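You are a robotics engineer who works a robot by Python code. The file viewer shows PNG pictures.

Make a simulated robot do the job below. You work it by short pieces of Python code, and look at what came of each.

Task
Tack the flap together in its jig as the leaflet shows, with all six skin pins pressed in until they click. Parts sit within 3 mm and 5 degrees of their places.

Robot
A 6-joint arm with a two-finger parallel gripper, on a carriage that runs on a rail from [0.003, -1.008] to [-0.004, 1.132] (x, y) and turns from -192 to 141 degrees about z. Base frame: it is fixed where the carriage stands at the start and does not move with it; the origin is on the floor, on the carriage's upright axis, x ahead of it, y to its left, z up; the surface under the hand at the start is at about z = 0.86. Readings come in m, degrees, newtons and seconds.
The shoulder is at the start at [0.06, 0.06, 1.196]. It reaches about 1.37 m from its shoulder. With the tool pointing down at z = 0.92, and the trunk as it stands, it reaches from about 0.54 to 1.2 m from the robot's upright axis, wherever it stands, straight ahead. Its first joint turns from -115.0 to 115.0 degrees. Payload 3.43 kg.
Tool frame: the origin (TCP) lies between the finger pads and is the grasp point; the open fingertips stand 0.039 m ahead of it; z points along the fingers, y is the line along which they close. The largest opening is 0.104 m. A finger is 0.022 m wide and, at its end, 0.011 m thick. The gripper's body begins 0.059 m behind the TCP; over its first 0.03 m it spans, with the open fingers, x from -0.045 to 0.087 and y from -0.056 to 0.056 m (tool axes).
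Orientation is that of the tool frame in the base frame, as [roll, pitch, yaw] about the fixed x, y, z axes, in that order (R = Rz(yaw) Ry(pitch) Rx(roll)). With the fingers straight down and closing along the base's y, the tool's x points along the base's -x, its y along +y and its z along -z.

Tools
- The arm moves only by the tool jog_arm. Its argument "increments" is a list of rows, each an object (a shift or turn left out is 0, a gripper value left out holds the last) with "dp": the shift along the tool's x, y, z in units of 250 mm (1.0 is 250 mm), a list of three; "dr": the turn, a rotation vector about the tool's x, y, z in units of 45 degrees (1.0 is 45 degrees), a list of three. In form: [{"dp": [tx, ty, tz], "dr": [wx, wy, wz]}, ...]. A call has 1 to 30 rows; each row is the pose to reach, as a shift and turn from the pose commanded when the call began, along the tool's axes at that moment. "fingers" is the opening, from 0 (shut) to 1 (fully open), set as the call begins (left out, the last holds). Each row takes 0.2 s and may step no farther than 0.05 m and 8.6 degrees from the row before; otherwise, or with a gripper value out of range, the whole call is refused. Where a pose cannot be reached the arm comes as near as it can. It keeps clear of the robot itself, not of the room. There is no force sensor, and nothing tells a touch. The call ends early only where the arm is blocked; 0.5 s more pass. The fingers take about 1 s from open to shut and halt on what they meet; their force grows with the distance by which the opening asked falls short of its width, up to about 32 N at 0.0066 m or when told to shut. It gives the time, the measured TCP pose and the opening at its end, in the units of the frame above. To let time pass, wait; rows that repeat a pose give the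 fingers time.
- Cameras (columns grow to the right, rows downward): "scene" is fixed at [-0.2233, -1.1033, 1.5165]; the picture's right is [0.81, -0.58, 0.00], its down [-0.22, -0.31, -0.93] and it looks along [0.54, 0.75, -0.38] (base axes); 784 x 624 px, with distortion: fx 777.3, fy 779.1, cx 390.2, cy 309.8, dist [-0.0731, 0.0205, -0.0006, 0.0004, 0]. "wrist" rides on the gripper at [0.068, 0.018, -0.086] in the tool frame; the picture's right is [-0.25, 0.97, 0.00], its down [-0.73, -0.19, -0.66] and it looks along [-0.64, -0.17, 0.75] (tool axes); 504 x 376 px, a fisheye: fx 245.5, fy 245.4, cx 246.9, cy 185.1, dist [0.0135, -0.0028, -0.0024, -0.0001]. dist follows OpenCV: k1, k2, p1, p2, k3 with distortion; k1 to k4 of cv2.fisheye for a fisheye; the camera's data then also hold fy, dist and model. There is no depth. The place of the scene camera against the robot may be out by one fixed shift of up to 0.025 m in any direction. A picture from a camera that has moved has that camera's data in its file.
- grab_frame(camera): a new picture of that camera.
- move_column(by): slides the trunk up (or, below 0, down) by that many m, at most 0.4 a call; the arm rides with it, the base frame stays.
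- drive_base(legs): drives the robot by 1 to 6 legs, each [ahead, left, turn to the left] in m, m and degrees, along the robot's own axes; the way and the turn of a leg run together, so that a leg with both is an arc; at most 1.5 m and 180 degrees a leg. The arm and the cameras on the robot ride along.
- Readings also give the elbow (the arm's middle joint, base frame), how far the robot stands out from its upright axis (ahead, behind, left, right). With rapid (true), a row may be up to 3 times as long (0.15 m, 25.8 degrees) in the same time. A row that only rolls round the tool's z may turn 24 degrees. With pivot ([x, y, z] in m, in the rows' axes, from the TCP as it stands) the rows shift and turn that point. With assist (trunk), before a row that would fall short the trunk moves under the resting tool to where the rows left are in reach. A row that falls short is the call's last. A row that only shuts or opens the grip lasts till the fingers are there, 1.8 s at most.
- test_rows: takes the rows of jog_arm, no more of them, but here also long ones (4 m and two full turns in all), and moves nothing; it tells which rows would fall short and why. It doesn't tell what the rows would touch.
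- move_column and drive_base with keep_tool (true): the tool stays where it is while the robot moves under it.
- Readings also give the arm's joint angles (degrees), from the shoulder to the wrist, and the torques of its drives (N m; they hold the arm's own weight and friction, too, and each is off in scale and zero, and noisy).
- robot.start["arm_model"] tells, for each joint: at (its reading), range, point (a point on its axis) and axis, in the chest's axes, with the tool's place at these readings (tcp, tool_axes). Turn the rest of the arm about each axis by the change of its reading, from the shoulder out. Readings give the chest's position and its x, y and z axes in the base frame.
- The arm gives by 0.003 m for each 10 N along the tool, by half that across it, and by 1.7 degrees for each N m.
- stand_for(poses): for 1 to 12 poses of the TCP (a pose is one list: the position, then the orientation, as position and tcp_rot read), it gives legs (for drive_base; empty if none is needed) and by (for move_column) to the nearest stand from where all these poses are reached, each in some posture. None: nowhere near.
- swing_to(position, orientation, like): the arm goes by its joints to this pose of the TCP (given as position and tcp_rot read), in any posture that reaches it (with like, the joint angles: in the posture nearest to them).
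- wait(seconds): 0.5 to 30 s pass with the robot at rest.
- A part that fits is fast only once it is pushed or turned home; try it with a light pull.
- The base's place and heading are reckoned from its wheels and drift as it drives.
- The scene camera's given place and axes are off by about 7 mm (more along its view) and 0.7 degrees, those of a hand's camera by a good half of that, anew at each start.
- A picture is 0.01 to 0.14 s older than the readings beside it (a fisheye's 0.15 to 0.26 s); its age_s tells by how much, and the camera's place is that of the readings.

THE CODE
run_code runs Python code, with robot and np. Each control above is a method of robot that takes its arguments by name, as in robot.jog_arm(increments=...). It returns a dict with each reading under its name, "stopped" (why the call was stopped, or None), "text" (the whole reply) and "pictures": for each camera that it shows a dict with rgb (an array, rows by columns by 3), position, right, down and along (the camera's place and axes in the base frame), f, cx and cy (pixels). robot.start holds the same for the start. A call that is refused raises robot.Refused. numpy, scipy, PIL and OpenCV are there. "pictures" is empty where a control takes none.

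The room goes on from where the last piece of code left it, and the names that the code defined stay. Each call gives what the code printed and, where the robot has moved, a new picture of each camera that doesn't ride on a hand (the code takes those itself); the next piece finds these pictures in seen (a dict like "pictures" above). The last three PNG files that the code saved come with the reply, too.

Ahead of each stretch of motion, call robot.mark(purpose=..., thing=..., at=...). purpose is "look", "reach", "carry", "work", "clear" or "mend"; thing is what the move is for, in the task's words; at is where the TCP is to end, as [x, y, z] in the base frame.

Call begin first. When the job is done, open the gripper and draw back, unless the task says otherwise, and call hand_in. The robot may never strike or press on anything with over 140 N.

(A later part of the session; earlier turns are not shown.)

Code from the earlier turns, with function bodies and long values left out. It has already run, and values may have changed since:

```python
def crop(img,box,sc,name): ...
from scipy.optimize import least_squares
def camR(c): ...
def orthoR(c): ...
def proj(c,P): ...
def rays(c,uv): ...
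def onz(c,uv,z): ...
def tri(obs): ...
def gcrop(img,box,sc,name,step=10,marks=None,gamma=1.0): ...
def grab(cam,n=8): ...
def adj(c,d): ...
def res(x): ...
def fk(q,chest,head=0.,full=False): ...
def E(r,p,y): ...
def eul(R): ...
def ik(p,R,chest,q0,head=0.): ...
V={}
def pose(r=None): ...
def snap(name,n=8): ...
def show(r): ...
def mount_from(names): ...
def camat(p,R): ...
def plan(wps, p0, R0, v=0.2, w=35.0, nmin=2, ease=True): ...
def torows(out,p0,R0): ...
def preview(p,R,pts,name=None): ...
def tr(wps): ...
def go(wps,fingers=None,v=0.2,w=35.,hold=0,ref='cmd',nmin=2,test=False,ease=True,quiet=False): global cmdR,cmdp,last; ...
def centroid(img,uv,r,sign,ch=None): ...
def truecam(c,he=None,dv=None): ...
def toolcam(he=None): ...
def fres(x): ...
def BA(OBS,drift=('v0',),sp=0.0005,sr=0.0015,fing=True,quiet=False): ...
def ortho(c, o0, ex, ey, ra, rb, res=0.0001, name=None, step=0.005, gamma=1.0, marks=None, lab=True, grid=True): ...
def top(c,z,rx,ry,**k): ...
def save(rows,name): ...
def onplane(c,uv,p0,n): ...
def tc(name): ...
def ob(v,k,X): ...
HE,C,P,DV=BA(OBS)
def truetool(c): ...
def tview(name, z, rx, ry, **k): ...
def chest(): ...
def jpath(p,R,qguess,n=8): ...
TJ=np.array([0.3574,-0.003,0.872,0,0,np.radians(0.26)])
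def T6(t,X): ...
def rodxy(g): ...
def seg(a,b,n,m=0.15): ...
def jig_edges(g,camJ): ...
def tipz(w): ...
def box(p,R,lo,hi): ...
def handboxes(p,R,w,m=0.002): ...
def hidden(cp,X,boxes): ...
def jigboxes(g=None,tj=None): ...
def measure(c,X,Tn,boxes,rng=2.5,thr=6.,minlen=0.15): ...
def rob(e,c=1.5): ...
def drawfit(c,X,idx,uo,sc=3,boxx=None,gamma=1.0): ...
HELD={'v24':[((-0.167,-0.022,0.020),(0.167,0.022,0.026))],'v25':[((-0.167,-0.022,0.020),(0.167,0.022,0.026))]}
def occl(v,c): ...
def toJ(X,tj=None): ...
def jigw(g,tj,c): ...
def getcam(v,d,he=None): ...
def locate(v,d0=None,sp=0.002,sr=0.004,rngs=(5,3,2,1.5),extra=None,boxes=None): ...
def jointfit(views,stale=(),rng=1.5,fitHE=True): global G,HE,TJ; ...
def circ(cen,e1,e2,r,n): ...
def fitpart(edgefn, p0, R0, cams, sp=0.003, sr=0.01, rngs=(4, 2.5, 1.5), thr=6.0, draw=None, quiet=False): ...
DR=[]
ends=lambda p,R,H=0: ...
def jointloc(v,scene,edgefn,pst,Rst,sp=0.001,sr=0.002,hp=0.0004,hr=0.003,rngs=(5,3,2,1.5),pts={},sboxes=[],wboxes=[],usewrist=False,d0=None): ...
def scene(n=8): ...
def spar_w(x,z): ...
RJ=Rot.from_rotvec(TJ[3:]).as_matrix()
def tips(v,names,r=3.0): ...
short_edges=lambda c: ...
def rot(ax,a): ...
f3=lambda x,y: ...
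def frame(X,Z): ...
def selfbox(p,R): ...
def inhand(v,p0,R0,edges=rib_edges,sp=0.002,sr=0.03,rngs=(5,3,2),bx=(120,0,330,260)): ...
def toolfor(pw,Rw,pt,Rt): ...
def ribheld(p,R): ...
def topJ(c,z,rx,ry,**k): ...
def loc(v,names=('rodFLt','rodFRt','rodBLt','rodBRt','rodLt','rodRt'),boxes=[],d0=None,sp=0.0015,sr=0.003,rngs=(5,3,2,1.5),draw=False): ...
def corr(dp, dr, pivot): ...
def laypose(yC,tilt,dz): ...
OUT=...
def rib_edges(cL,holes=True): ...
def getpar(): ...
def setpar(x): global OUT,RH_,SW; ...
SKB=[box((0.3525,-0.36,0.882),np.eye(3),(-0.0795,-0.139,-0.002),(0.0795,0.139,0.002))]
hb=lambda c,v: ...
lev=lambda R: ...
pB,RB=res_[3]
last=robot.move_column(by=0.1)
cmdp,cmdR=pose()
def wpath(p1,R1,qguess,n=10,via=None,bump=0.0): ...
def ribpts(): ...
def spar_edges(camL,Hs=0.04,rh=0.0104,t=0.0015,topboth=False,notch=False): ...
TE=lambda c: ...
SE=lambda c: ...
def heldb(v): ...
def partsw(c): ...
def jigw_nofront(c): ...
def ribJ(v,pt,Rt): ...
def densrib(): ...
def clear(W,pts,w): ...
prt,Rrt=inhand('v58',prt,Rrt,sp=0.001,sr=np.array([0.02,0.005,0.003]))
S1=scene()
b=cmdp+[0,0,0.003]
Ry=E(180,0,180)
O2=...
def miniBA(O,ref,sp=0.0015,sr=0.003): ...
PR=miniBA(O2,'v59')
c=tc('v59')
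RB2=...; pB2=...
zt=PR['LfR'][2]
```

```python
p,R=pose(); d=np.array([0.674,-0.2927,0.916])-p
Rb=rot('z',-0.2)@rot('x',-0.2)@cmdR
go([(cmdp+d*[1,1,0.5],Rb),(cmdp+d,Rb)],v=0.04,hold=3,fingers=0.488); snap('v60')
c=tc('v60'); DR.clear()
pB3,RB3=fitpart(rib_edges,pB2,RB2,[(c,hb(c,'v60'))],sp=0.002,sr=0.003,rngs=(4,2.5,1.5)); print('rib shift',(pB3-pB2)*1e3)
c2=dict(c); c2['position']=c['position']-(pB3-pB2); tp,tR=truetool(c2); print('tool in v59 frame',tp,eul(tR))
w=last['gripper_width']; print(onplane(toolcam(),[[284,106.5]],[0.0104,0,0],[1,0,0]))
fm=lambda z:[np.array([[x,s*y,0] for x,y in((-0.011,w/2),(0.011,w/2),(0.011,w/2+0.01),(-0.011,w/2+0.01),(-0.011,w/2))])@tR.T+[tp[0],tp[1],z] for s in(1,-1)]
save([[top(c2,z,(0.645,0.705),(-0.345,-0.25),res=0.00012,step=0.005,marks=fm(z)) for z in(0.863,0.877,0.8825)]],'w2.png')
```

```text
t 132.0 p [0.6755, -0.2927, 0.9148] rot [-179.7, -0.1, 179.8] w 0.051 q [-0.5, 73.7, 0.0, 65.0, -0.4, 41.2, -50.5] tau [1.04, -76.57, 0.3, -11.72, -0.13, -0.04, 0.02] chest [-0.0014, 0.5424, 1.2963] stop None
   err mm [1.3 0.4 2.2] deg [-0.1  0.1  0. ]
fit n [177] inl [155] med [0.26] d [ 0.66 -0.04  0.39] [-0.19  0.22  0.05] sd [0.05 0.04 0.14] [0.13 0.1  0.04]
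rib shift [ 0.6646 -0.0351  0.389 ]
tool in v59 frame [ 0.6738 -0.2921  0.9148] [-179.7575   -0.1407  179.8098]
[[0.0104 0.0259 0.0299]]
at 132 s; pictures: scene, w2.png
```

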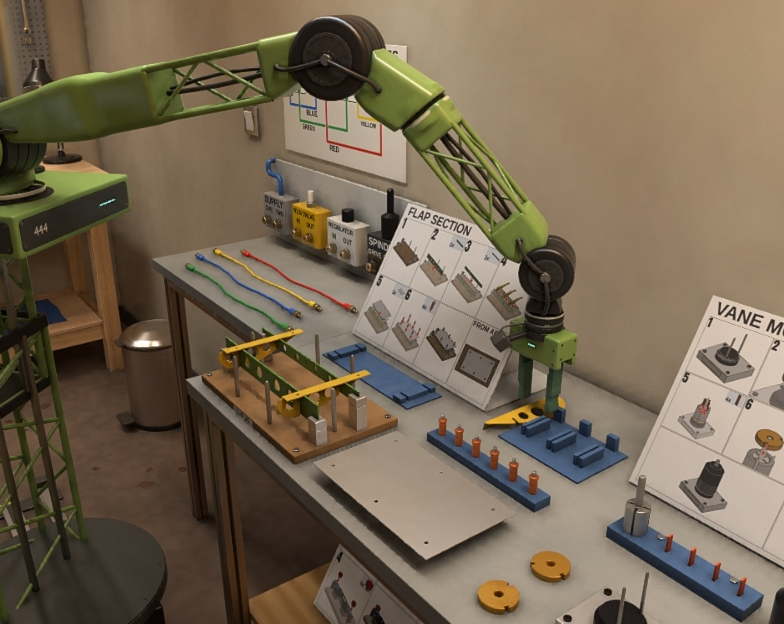

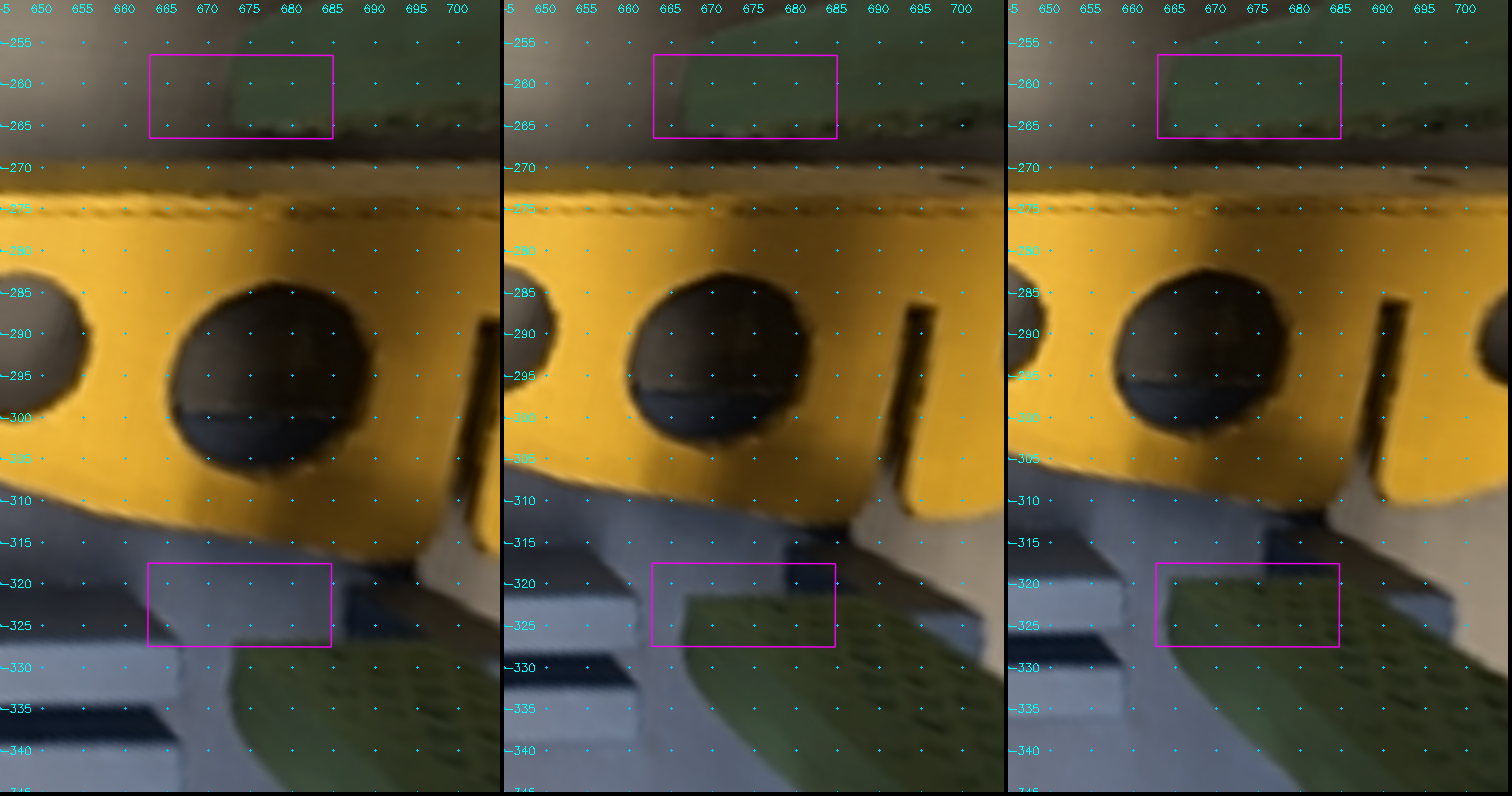

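```python
import inspect
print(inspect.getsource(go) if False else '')
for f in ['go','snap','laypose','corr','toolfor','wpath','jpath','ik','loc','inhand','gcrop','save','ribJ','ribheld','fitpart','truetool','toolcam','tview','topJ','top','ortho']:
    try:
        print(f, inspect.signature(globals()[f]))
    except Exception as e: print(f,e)
v=snap('v61')
print(pose()); print(cmdp, eul(cmdR))
from PIL import Image
Image.fromarray(V['v61']['rgb']).resize((1512,1128),Image.LANCZOS).save('a.png')
```

```text
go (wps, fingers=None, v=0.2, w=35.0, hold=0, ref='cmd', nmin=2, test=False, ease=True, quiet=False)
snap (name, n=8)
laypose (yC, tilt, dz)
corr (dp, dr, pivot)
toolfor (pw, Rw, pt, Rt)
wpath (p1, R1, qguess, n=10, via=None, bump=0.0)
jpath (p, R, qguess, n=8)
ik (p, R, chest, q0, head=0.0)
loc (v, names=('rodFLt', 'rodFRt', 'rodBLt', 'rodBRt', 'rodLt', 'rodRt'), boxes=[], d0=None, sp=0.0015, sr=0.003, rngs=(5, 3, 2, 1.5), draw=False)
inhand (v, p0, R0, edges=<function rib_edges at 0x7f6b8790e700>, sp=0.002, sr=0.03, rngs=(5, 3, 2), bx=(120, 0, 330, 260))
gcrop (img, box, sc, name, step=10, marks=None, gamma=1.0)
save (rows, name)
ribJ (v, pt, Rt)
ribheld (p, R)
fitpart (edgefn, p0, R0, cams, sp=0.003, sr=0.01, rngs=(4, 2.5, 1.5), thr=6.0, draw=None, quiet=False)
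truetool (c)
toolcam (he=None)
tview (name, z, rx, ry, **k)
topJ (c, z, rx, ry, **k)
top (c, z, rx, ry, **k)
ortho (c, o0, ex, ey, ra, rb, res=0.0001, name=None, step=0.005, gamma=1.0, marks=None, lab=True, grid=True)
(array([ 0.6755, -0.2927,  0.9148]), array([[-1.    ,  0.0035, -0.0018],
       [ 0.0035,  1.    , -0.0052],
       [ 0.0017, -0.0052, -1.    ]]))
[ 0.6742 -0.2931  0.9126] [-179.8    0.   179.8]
at 132 s; pictures: a.png
```

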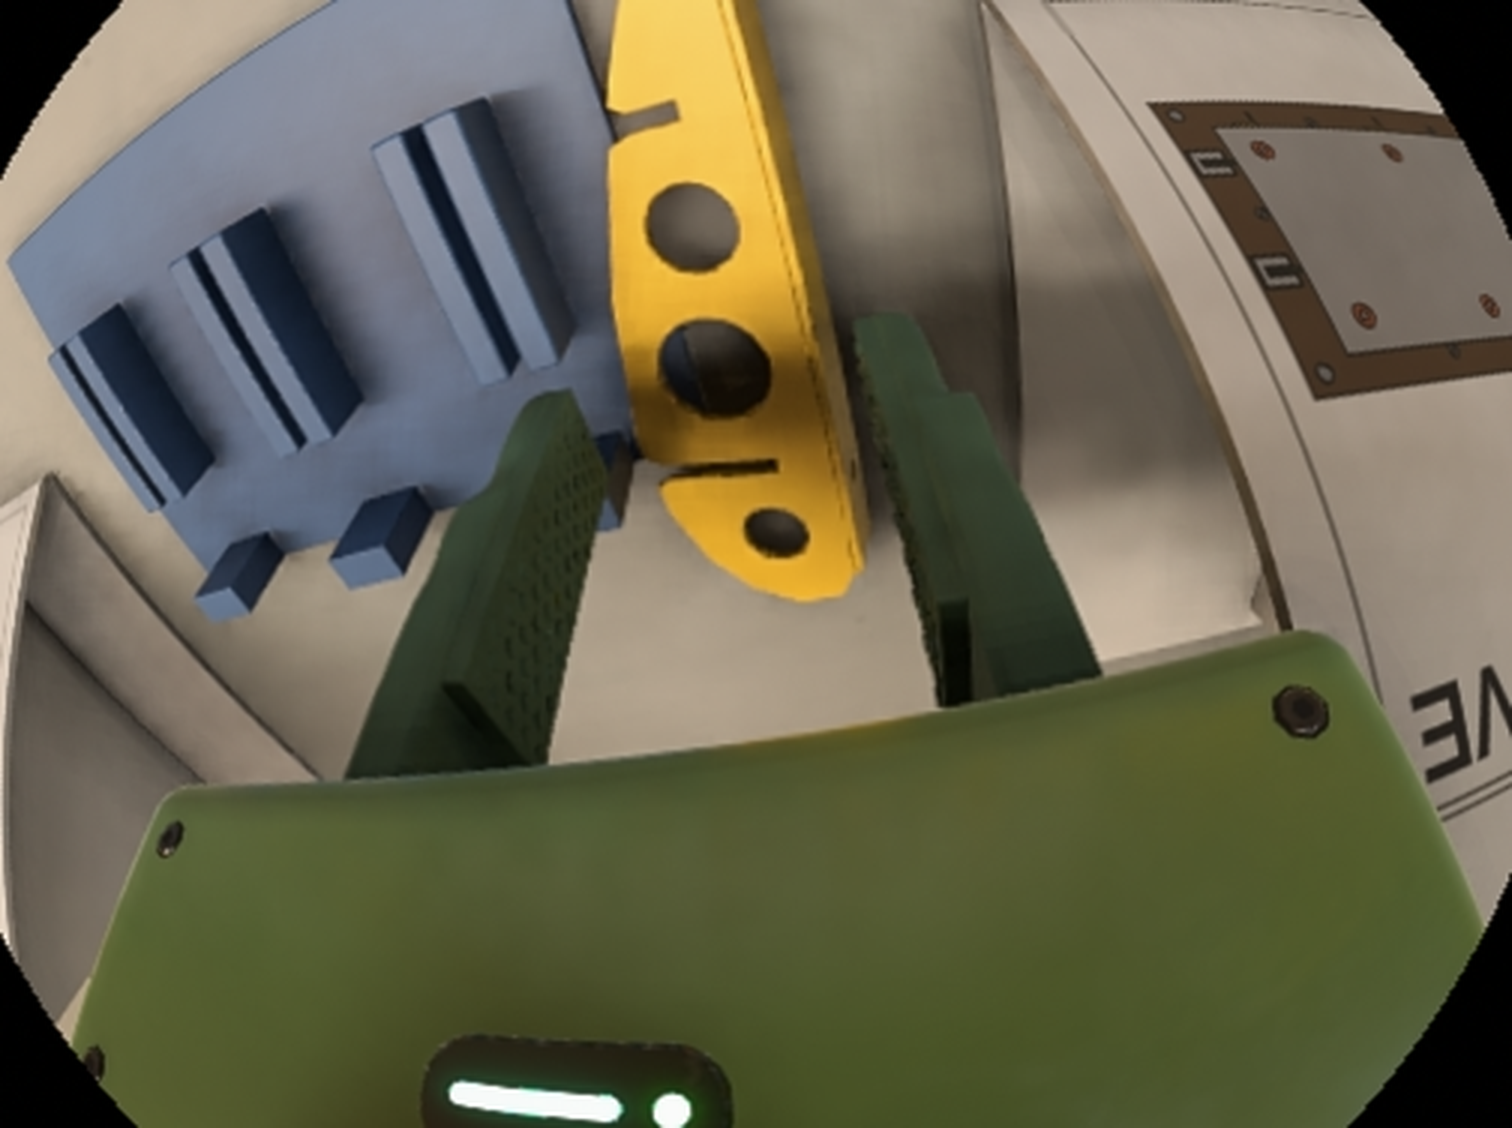

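```python
p=cmdp+np.array([0,-0.001,0])
robot.mark(purpose="reach",thing="rib lying by the rack",at=[0.675,-0.294,0.8915])
r=go([(p+[0,0,-0.006],cmdR),(p+[0,0,-0.0240],cmdR)],v=0.04,hold=3)
v=snap('v62')
print(pose(),cmdp)
Image.fromarray(V['v62']['rgb']).resize((1512,1128),Image.LANCZOS).save('a.png')
```

```text
t 133.4 p [0.6734, -0.2947, 0.8938] rot [-179.5, -0.1, 179.8] w 0.0503 q [-0.5, 75.3, 0.0, 64.0, -0.6, 40.4, -50.3] tau [0.52, -70.61, 0.28, -10.06, -0.05, -0.24, 0.05] chest [-0.0017, 0.5425, 1.2963] stop None
   err mm [-0.8 -0.6  5.2] deg [-0.3  0.1  0. ]
(array([ 0.6734, -0.2947,  0.8938]), array([[-1.    ,  0.0035, -0.0018],
       [ 0.0035,  1.    , -0.0087],
       [ 0.0017, -0.0087, -1.    ]])) [ 0.6742 -0.2941  0.8886]
at 133 s; pictures: scene, a.png
```

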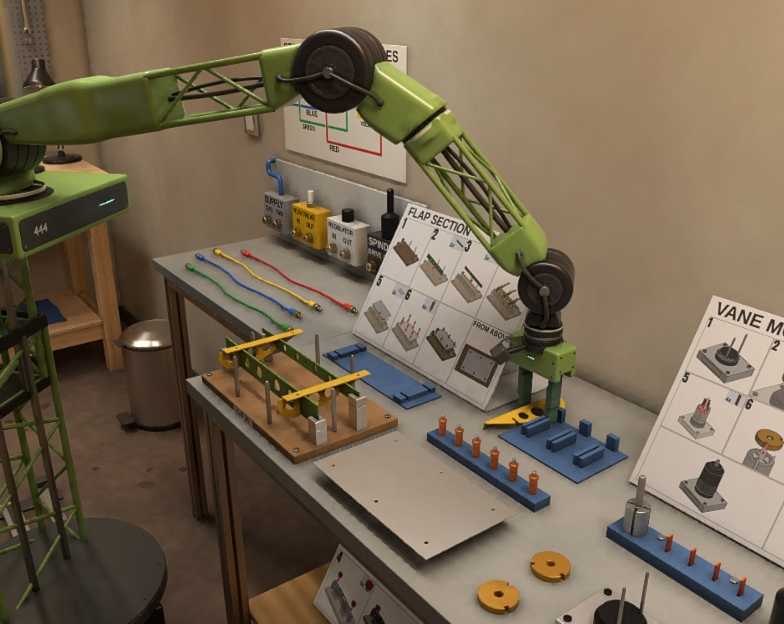

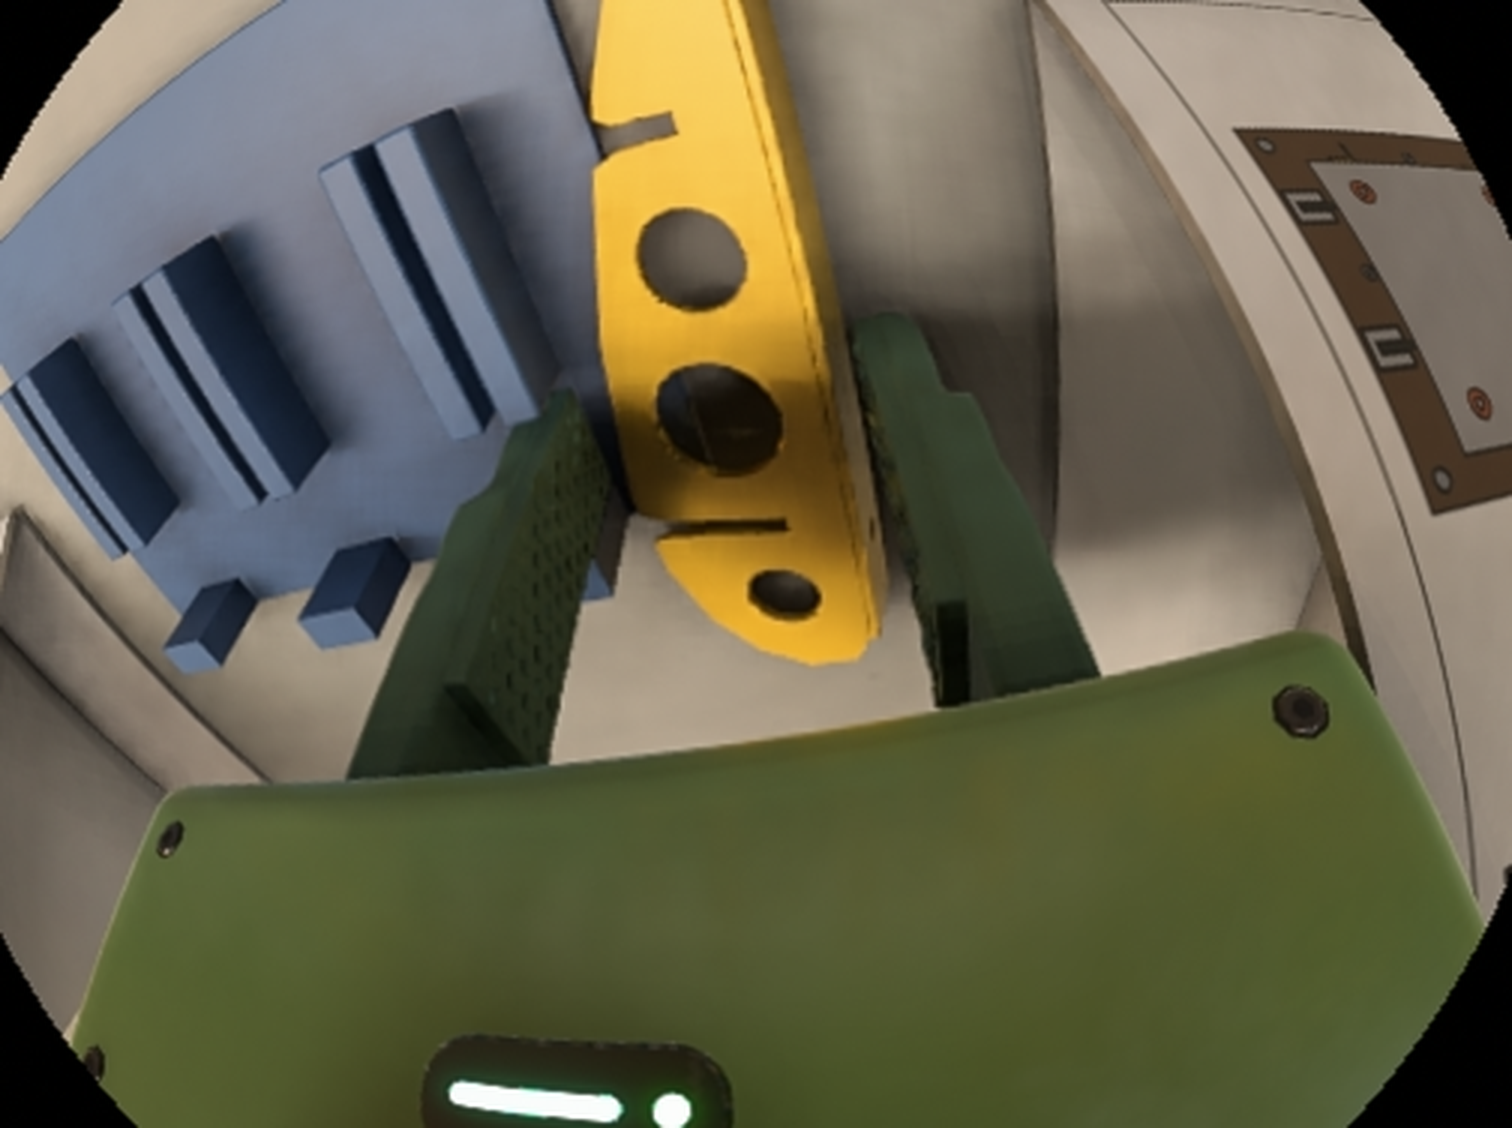

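```python
p,R=pose()
pt0=R.T@(pB2-p); Rt0=R.T@RB2
print(pt0,eul(Rt0))
out=inhand('v62',pt0,Rt0,sp=0.003,sr=0.05,bx=(150,0,330,240))
print(out)
```

```text
[0.0123 0.0214 0.0193] [-105.4371   -0.0356    0.2134]
fit n [187] inl [152] med [0.24] d [ 0.7  -1.29 -0.35] [ 0.59  0.26 -0.09] sd [0.06 0.03 0.15] [0.16 0.12 0.04]
(array([0.013 , 0.0201, 0.019 ]), array([[ 1.    , -0.0033, -0.0031],
       [ 0.0022, -0.2562,  0.9666],
       [-0.004 , -0.9666, -0.2562]]))
at 133 s; pictures: none, as the robot has not moved
```

```python
pt,Rt=out
import dis
ed=rib_edges
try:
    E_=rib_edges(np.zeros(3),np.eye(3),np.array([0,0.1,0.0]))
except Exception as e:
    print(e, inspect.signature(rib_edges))
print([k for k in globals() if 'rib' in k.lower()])
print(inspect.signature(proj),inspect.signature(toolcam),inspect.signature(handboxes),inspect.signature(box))
```

```text
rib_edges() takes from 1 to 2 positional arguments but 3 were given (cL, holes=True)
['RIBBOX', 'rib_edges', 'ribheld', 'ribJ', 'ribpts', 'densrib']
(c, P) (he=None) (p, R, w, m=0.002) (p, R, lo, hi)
at 133 s; pictures: none, as the robot has not moved
```

```python
np.set_printoptions(suppress=True,precision=4,linewidth=160)
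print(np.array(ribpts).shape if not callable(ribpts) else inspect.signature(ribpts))
print(ribpts*1000 if not callable(ribpts) else '')
c=toolcam()
e=rib_edges(Rt.T@(c['position']-pt))
print(type(e),len(e), [np.array(x).shape for x in e[:3]] if isinstance(e,(list,tuple)) else '')
print(c.keys())
```

```text
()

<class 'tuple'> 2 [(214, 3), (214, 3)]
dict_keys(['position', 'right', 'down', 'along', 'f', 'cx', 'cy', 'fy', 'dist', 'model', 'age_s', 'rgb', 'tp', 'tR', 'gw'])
at 133 s; pictures: none, as the robot has not moved
```

```python
P_,T_=e
sel=(P_[:,2]<-0.03)&(P_[:,0]>-0.036)&(P_[:,0]<0.02)
Q=(P_[sel]@Rt.T+pt)
print(np.c_[P_[sel],Q]*1000)
print(np.unique(np.round(P_[:,1]*1000,1)))
gcrop(V['v62']['rgb'],(160,90,240,200),12,'a.png',step=10,gamma=0.55)
```

```text
[[-33.6525   1.     -44.7182 -20.5285 -23.4367  29.6013]
 [-30.631    1.     -44.803  -17.5068 -23.512   29.6111]
 [-28.469    1.     -44.5274 -15.3456 -23.2409  29.5319]
 [-24.935    1.     -43.8419 -11.8138 -22.5705  29.3423]
 [-21.401    1.     -43.1564  -8.282  -21.9002  29.1527]
 [-16.4879   1.     -42.2496  -3.3718 -21.0128  28.9009]
 [-13.316    1.     -41.6774  -0.2017 -20.4528  28.7417]
 [-10.1441   1.     -41.1052   2.9684 -19.8928  28.5826]
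 [ -6.9722   1.     -40.533    6.1385 -19.3327  28.4234]
 [ -3.8002   1.     -39.9609   9.3086 -18.7727  28.2643]
 [ -0.6283   1.     -39.3887  12.4787 -18.2126  28.1051]
 [  4.5873   1.     -38.1929  17.6905 -17.0453  27.7781]
 [  6.7073   1.     -37.5131  19.8083 -16.3836  27.5956]
 [  8.8273   1.     -36.8333  21.9262 -15.7218  27.413 ]
 [ 10.9473   1.     -36.1535  24.044  -15.06    27.2305]
 [ 13.0673   1.     -35.4737  26.1618 -14.3983  27.0479]
 [ 17.7731   1.     -33.947   30.8628 -12.9122  26.6382]
 [-21.0597  -1.     -31.8507  -7.9696 -10.4587  28.1885]
 [-17.646   -1.     -33.5901  -4.5505 -12.1325  28.6205]
 [-13.862   -1.     -34.1894  -0.7646 -12.7035  28.759 ]
 [-10.0779  -1.     -33.5901   3.0176 -12.1159  28.5905]
 [ -6.6642  -1.     -31.8507   6.4257 -10.4271  28.1314]]
[-16.  -13.8 -11.1 -10.8  -9.8  -8.5  -8.3  -6.8  -5.9  -5.8  -3.3  -1.    1. ]
at 133 s; pictures: a.png
```

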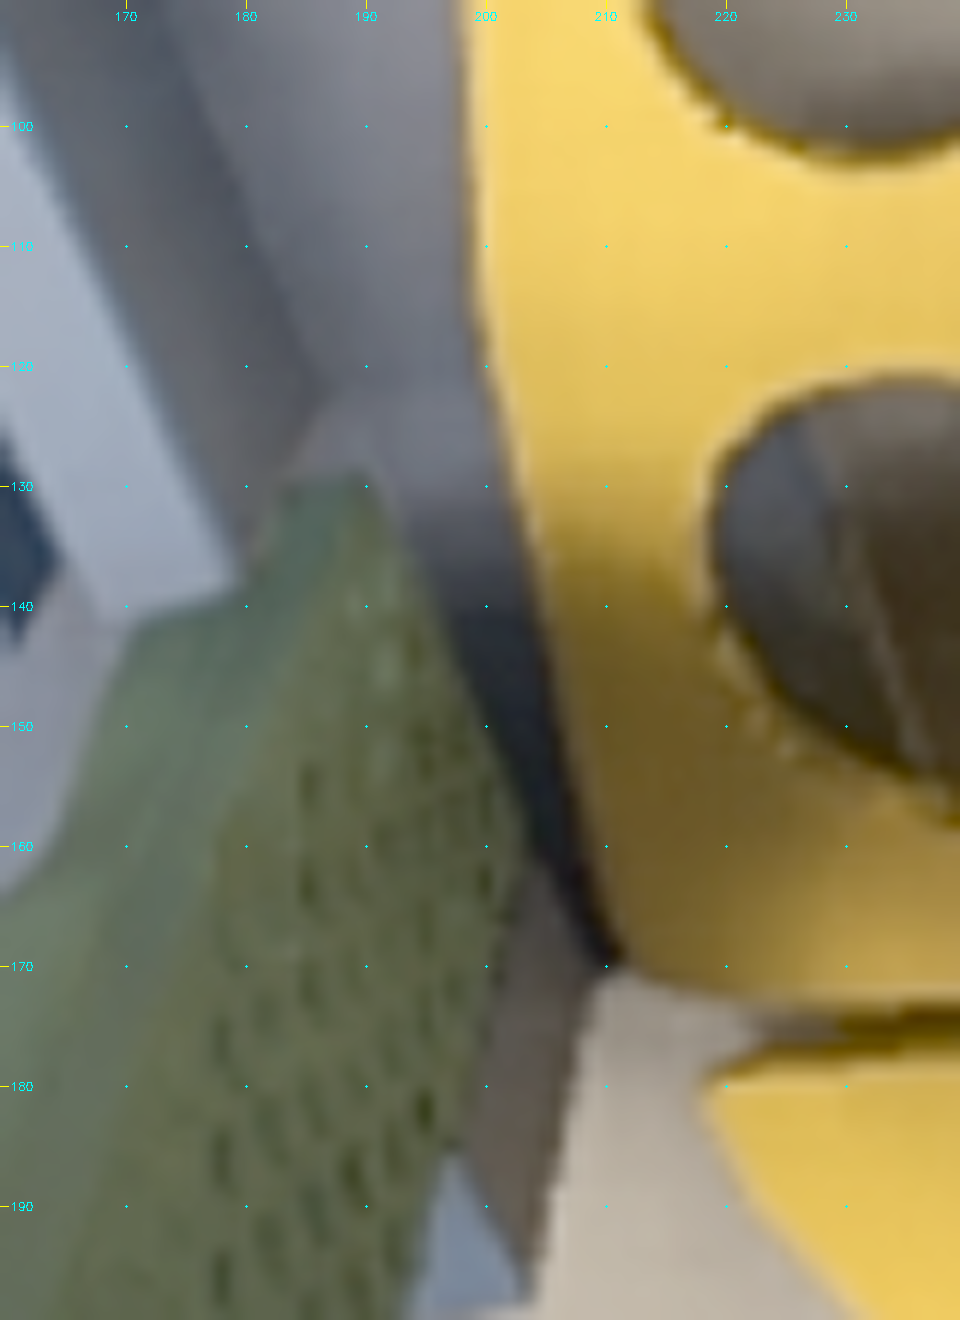

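```python
c=toolcam()
print(c['position'])
for nm,px in [('tip near inner',(191,130)),('tip near outer',(183,130)),('tip far inner',(203.5,160)),('block bottom corner',(186.5,122.5)),('block top corner',(179.5,139)),('plate corner',(210,170.5)),('rtip',(285,107))]:
    print(nm,[ (onz(c,[px],z)[0]*1000).round(1).tolist() for z in (0.018,0.028,0.030,0.0315,0.033)])
```

```text
[ 0.0633  0.0191 -0.0882]
tip near inner [[15.0, -21.2, 18.0], [10.4, -25.0, 28.0], [9.5, -25.8, 30.0], [8.8, -26.4, 31.5], [8.1, -26.9, 33.0]]
tip near outer [[16.1, -25.1, 18.0], [11.7, -29.3, 28.0], [10.8, -30.1, 30.0], [10.1, -30.8, 31.5], [9.5, -31.4, 33.0]]
tip far inner [[-3.9, -21.5, 18.0], [-10.3, -25.3, 28.0], [-11.5, -26.0, 30.0], [-12.5, -26.6, 31.5], [-13.4, -27.2, 33.0]]
block bottom corner [[19.5, -21.9, 18.0], [15.4, -25.7, 28.0], [14.6, -26.5, 30.0], [14.0, -27.1, 31.5], [13.3, -27.6, 33.0]]
block top corner [[11.8, -28.9, 18.0], [6.9, -33.5, 28.0], [6.0, -34.4, 30.0], [5.3, -35.0, 31.5], [4.5, -35.7, 33.0]]
plate corner [[-11.6, -20.4, 18.0], [-18.6, -24.2, 28.0], [-20.0, -24.9, 30.0], [-21.1, -25.5, 31.5], [-22.1, -26.0, 33.0]]
rtip [[15.4, 25.6, 18.0], [10.9, 26.3, 28.0], [10.0, 26.4, 30.0], [9.3, 26.5, 31.5], [8.6, 26.6, 33.0]]
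at 133 s; pictures: none, as the robot has not moved
```

```python
r=go([(cmdp,cmdR)],fingers=0.39,hold=3)
v=snap('v63')
out=inhand('v63',pt,Rt,sp=0.003,sr=0.05,bx=(150,0,330,240))
print(out)
Image.fromarray(V['v63']['rgb']).resize((1512,1128),Image.LANCZOS).save('a.png')
```

```text
t 135.0 p [0.6738, -0.294, 0.8921] rot [-179.7, 0.1, 179.8] w 0.0459 q [-0.4, 75.3, 0.0, 64.0, -0.2, 40.4, -50.7] tau [0.35, -71.22, 0.37, -10.01, -0.01, 0.11, -0.04] chest [-0.0016, 0.5424, 1.2963] stop None
   err mm [-0.4  0.1  3.5] deg [-0.1 -0.1 -0. ]
fit n [170] inl [129] med [0.27] d [-0.17 -0.99 -0.8 ] [ 0.47  0.15 -0.55] sd [0.06 0.03 0.16] [0.17 0.12 0.04]
(array([0.0128, 0.0191, 0.0182]), array([[ 1.    , -0.0082,  0.0055],
       [-0.0073, -0.2481,  0.9687],
       [-0.0065, -0.9687, -0.2482]]))
at 135 s; pictures: scene, a.png
```

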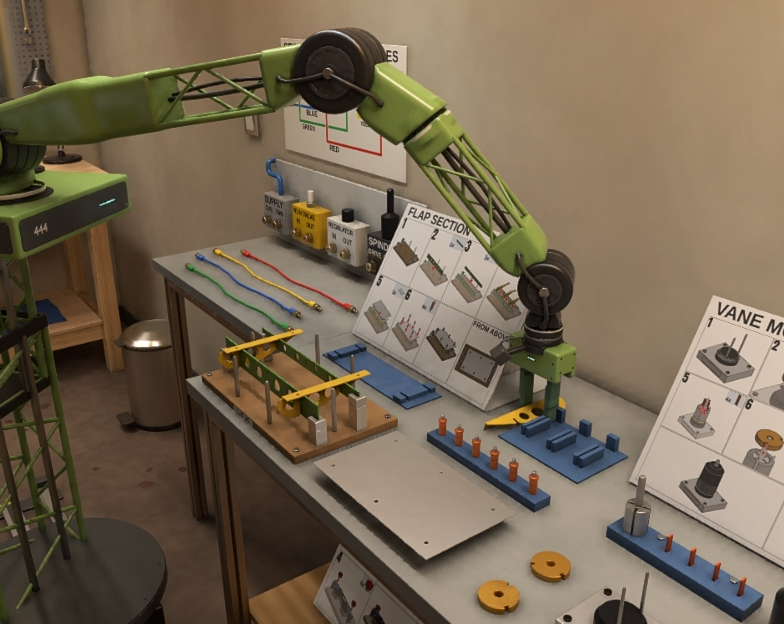

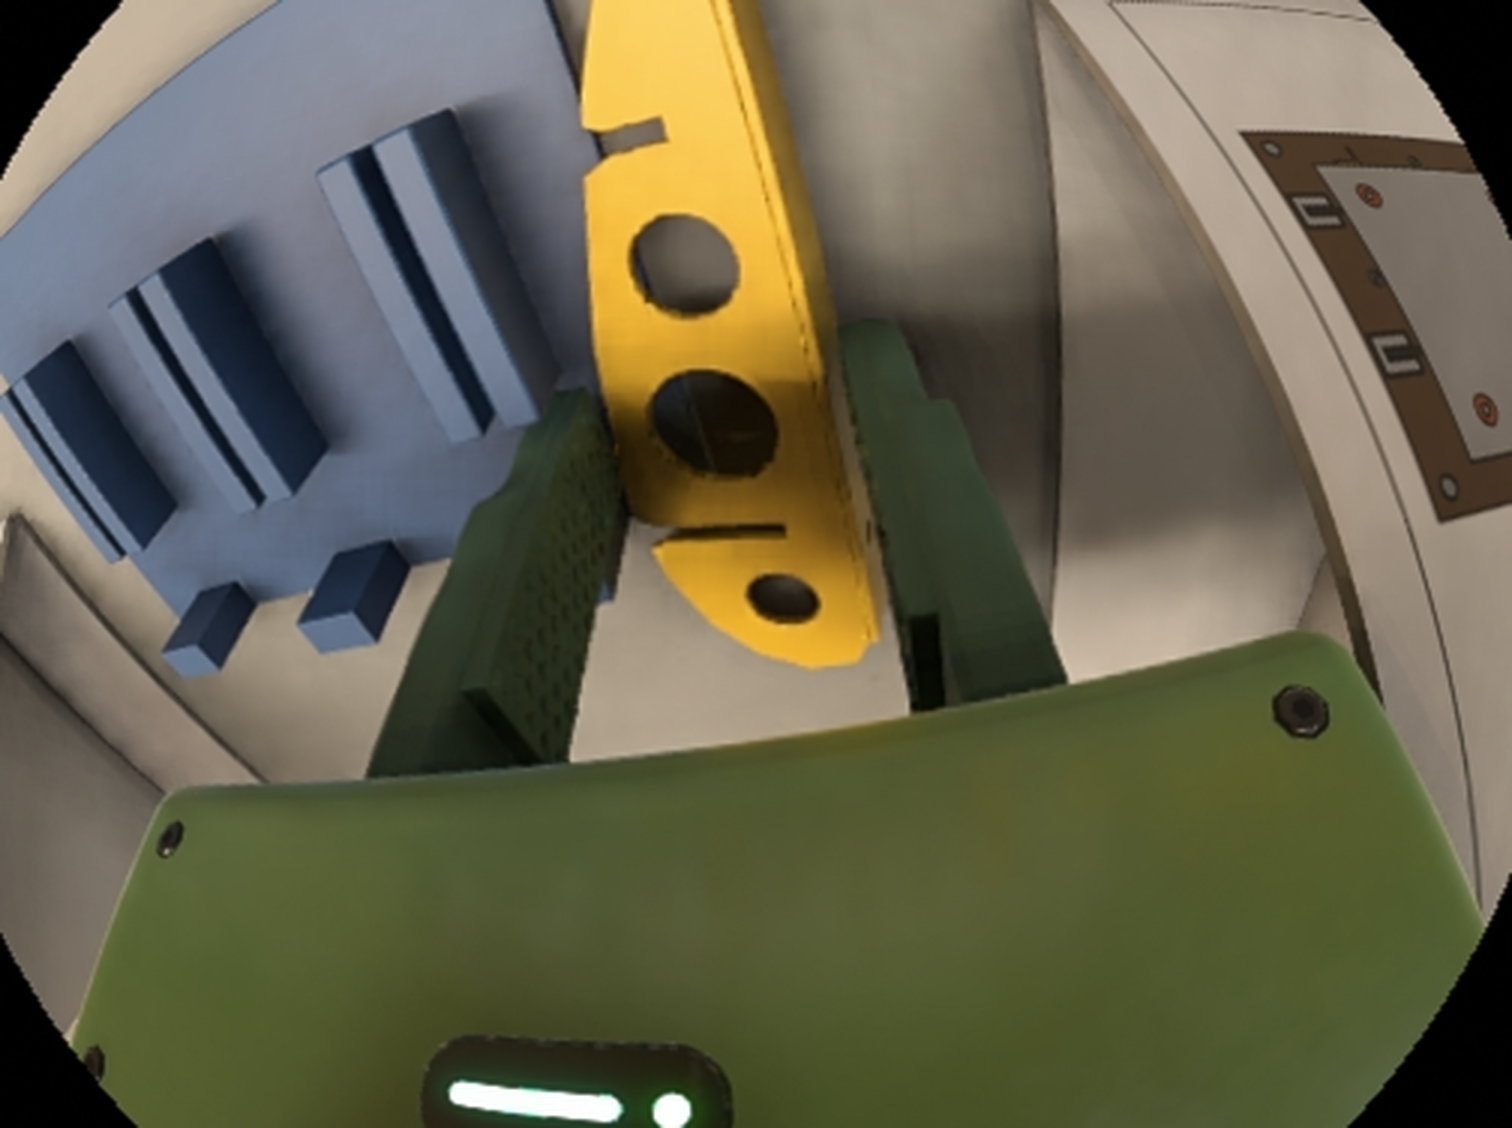

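```python
pt,Rt=out
robot.mark(purpose="carry",thing="third rib",at=[0.36,-0.04,0.97])
r=go([(cmdp+[0,0,0.016],cmdR)],v=0.04,hold=3)
v=snap('v64')
out=inhand('v64',pt,Rt,sp=0.003,sr=0.05,bx=(150,0,330,240))
print(out)
Image.fromarray(V['v64']['rgb']).resize((1512,1128),Image.LANCZOS).save('a.png')
```

```text
t 136.3 p [0.6734, -0.2959, 0.9082] rot [-179.7, 0.2, 179.9] w 0.0459 q [-0.4, 74.3, 0.0, 64.7, -0.1, 40.7, -50.8] tau [0.82, -77.48, 0.29, -12.22, 0.05, -0.04, -0.02] chest [-0.0014, 0.5421, 1.2963] stop None
   err mm [-0.8 -1.8  3.6] deg [-0.1 -0.2  0.1]
fit n [167] inl [121] med [0.34] d [ 0.01 -0.23 -0.08] [-0.18 -0.13 -0.4 ] sd [0.06 0.03 0.16] [0.18 0.12 0.04]
(array([0.0128, 0.0189, 0.0181]), array([[ 0.9999, -0.0077,  0.0128],
       [-0.0143, -0.2512,  0.9678],
       [-0.0042, -0.9679, -0.2512]]))
at 136 s; pictures: scene, a.png
```

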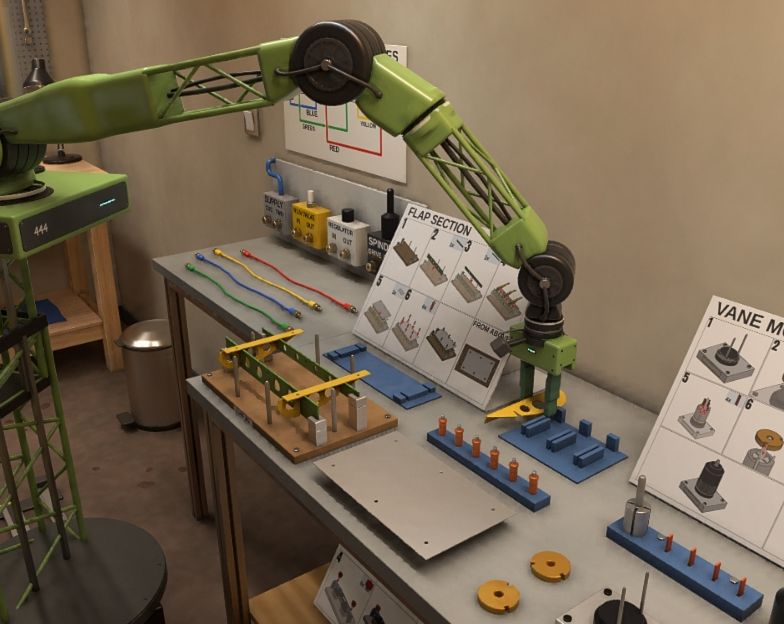

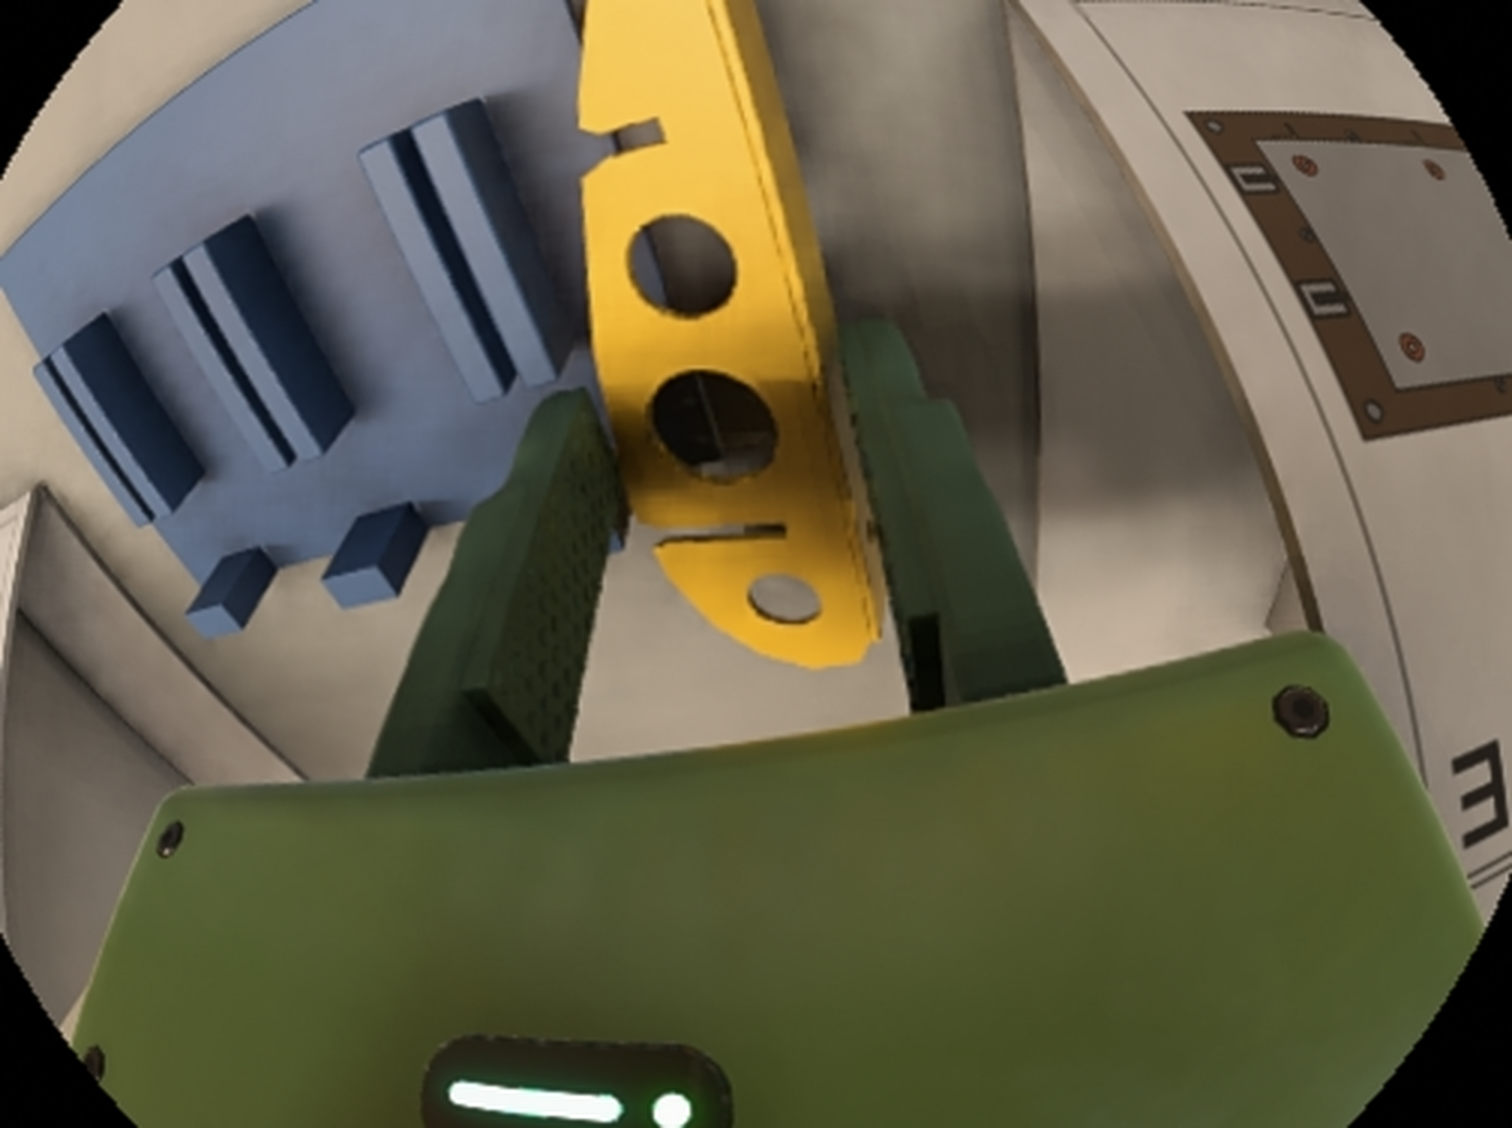

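```python
ptB,RtB=out
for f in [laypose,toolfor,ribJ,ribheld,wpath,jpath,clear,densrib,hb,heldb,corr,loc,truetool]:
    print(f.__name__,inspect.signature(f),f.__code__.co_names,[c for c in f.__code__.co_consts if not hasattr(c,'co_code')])
lp=laypose(-0.035,45,0.0)
print(lp)
print(RJ,TJ)
```

```text
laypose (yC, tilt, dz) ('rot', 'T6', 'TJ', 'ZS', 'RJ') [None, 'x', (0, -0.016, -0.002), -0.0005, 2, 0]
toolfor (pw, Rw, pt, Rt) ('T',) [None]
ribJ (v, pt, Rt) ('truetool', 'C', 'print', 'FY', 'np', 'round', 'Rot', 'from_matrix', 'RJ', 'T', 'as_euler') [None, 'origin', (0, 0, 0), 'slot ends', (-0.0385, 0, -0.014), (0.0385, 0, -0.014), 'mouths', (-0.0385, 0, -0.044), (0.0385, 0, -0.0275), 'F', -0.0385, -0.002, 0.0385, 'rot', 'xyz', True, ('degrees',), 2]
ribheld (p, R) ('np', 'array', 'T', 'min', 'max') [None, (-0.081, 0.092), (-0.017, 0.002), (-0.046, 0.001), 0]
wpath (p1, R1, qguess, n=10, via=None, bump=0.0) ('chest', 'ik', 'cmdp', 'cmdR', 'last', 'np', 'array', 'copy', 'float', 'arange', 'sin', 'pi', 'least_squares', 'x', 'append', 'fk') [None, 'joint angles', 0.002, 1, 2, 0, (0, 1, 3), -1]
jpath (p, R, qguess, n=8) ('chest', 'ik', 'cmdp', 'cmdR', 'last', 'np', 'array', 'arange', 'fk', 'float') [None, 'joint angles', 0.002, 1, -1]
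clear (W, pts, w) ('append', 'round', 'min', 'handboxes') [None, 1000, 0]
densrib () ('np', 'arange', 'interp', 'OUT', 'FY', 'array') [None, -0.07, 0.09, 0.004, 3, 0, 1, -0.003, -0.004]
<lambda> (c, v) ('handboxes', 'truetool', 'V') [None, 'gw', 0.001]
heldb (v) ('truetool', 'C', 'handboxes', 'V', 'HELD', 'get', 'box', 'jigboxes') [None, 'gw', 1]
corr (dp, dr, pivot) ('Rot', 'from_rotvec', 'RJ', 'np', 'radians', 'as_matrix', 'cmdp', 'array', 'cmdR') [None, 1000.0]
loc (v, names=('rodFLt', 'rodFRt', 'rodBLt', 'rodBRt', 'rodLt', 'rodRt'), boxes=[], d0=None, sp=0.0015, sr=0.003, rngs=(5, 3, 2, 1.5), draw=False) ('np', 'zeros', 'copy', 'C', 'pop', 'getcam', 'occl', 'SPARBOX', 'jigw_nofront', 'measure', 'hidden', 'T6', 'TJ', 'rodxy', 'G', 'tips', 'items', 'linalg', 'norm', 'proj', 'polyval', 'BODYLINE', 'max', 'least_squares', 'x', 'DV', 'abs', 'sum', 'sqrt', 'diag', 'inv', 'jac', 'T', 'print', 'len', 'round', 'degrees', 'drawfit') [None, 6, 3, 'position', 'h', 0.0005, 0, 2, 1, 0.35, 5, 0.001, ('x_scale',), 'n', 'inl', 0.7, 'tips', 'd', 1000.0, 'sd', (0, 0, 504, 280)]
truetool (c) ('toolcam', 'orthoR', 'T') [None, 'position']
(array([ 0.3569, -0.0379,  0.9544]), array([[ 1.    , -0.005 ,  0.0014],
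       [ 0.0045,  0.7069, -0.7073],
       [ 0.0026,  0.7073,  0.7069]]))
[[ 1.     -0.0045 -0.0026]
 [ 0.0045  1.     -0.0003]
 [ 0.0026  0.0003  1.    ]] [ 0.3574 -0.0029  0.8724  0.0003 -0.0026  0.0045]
at 136 s; pictures: none, as the robot has not moved
```

```python
yC=-0.033
pw,Rw=laypose(yC,45,0.0)
pL,RL=toolfor(pw,Rw,ptB,RtB)
print(pL,eul(RL))
pw2,Rw2=laypose(yC,45,0.028)
pL2,RL2=toolfor(pw2,Rw2,ptB,RtB)
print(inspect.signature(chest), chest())
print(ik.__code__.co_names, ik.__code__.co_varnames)
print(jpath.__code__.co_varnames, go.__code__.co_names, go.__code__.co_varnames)
print(last['joint angles'], last.keys())
print(robot.start['arm_model'])
```

```text
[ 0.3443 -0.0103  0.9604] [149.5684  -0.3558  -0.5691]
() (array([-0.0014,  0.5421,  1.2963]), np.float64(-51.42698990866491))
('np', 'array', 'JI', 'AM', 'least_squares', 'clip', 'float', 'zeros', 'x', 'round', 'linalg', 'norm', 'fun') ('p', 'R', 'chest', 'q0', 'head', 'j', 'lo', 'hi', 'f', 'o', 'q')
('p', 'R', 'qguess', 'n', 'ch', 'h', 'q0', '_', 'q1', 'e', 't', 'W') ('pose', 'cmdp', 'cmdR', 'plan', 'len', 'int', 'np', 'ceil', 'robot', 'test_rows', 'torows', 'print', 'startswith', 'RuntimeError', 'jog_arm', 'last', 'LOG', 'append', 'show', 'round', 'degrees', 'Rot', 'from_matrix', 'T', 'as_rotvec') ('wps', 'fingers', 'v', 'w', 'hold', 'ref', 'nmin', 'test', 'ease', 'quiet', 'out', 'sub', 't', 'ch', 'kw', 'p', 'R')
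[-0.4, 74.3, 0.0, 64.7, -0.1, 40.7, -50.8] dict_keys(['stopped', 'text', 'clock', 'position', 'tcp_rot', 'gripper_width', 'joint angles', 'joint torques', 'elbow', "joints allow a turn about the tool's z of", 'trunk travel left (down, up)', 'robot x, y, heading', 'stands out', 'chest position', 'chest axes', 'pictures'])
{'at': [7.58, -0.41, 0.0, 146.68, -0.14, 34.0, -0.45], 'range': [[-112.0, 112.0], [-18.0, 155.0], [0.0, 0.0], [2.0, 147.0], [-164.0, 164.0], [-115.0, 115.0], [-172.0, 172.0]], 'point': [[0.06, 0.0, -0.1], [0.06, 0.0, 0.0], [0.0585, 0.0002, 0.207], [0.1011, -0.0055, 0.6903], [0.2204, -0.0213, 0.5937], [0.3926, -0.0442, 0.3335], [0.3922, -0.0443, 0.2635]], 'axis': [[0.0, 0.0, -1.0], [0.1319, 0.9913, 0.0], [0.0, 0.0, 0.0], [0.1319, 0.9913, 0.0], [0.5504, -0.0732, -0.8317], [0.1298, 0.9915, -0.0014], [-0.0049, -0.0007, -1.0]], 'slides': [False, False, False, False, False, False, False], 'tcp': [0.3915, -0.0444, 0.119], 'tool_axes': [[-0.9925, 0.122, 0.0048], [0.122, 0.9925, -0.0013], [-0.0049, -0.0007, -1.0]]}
at 136 s; pictures: none, as the robot has not moved
```

```python
ch,hd=chest()
Ws=[(np.array([0.665,-0.303,0.950]),E(180,0,180)),
    (np.array([0.60,-0.30,0.985]),E(180,0,172)),
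    (np.array([0.51,-0.25,1.005]),E(180,0,125)),
    (np.array([0.42,-0.15,1.015]),E(177,0,65)),
    (np.array([0.36,-0.05,1.012]),E(163,0,12)),
    (pL2,RL2),(pL,RL)]
q=np.array(last['joint angles'])
for p,R in Ws:
    q,e=ik(p,R,ch,q,hd)
    print(p,eul(R),q,e)
for g in ([-10,40,0,120,0,-20,120],[-10,40,0,120,90,20,30],[-10,40,0,120,-90,20,170]):
    print(ik(pL2,RL2,ch,np.array(g,float),hd))
```

```text
[ 0.665 -0.303  0.95 ] [180.   0. 180.] [  0.3  71.6   0.   65.5  -0.   42.9 -51.8] 0.0
[ 0.6   -0.3    0.985] [180.   0. 172.] [  3.2  66.4   0.   74.8  -0.   38.7 -46.6] 0.0
[ 0.51  -0.25   1.005] [180.   0. 125.] [ 6.1 60.1  0.  91.2 -0.  28.8 -2.5] 0.0
[ 0.42  -0.15   1.015] [177.   0.  65.] [  8.3  54.    0.  112.    8.5  11.6  47. ] 0.0
[ 0.36  -0.05   1.012] [163.   0.  12.] [  5.8  52.5   0.  133.3  15.7 -22.5  95.4] 0.0
[ 0.3442 -0.0103  0.9884] [149.5684  -0.3558  -0.5691] [  0.7  57.9   0.  141.2  25.2 -46.9 106.7] 0.0
[ 0.3443 -0.0103  0.9604] [149.5684  -0.3558  -0.5691] [  0.7  60.9   0.  140.3  24.4 -48.8 107.8] 0.0
(array([  0.7,  57.9,   0. , 141.2,  25.2, -46.9, 106.7]), 0.0)
(array([  0.7,  57.9,   0. , 141.2,  25.2, -46.9, 106.7]), 0.0)
(array([  6.8,  50.8,   0. , 125.9, -50.3,   2. , 172. ]), 0.1597)
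at 136 s; pictures: none, as the robot has not moved
```

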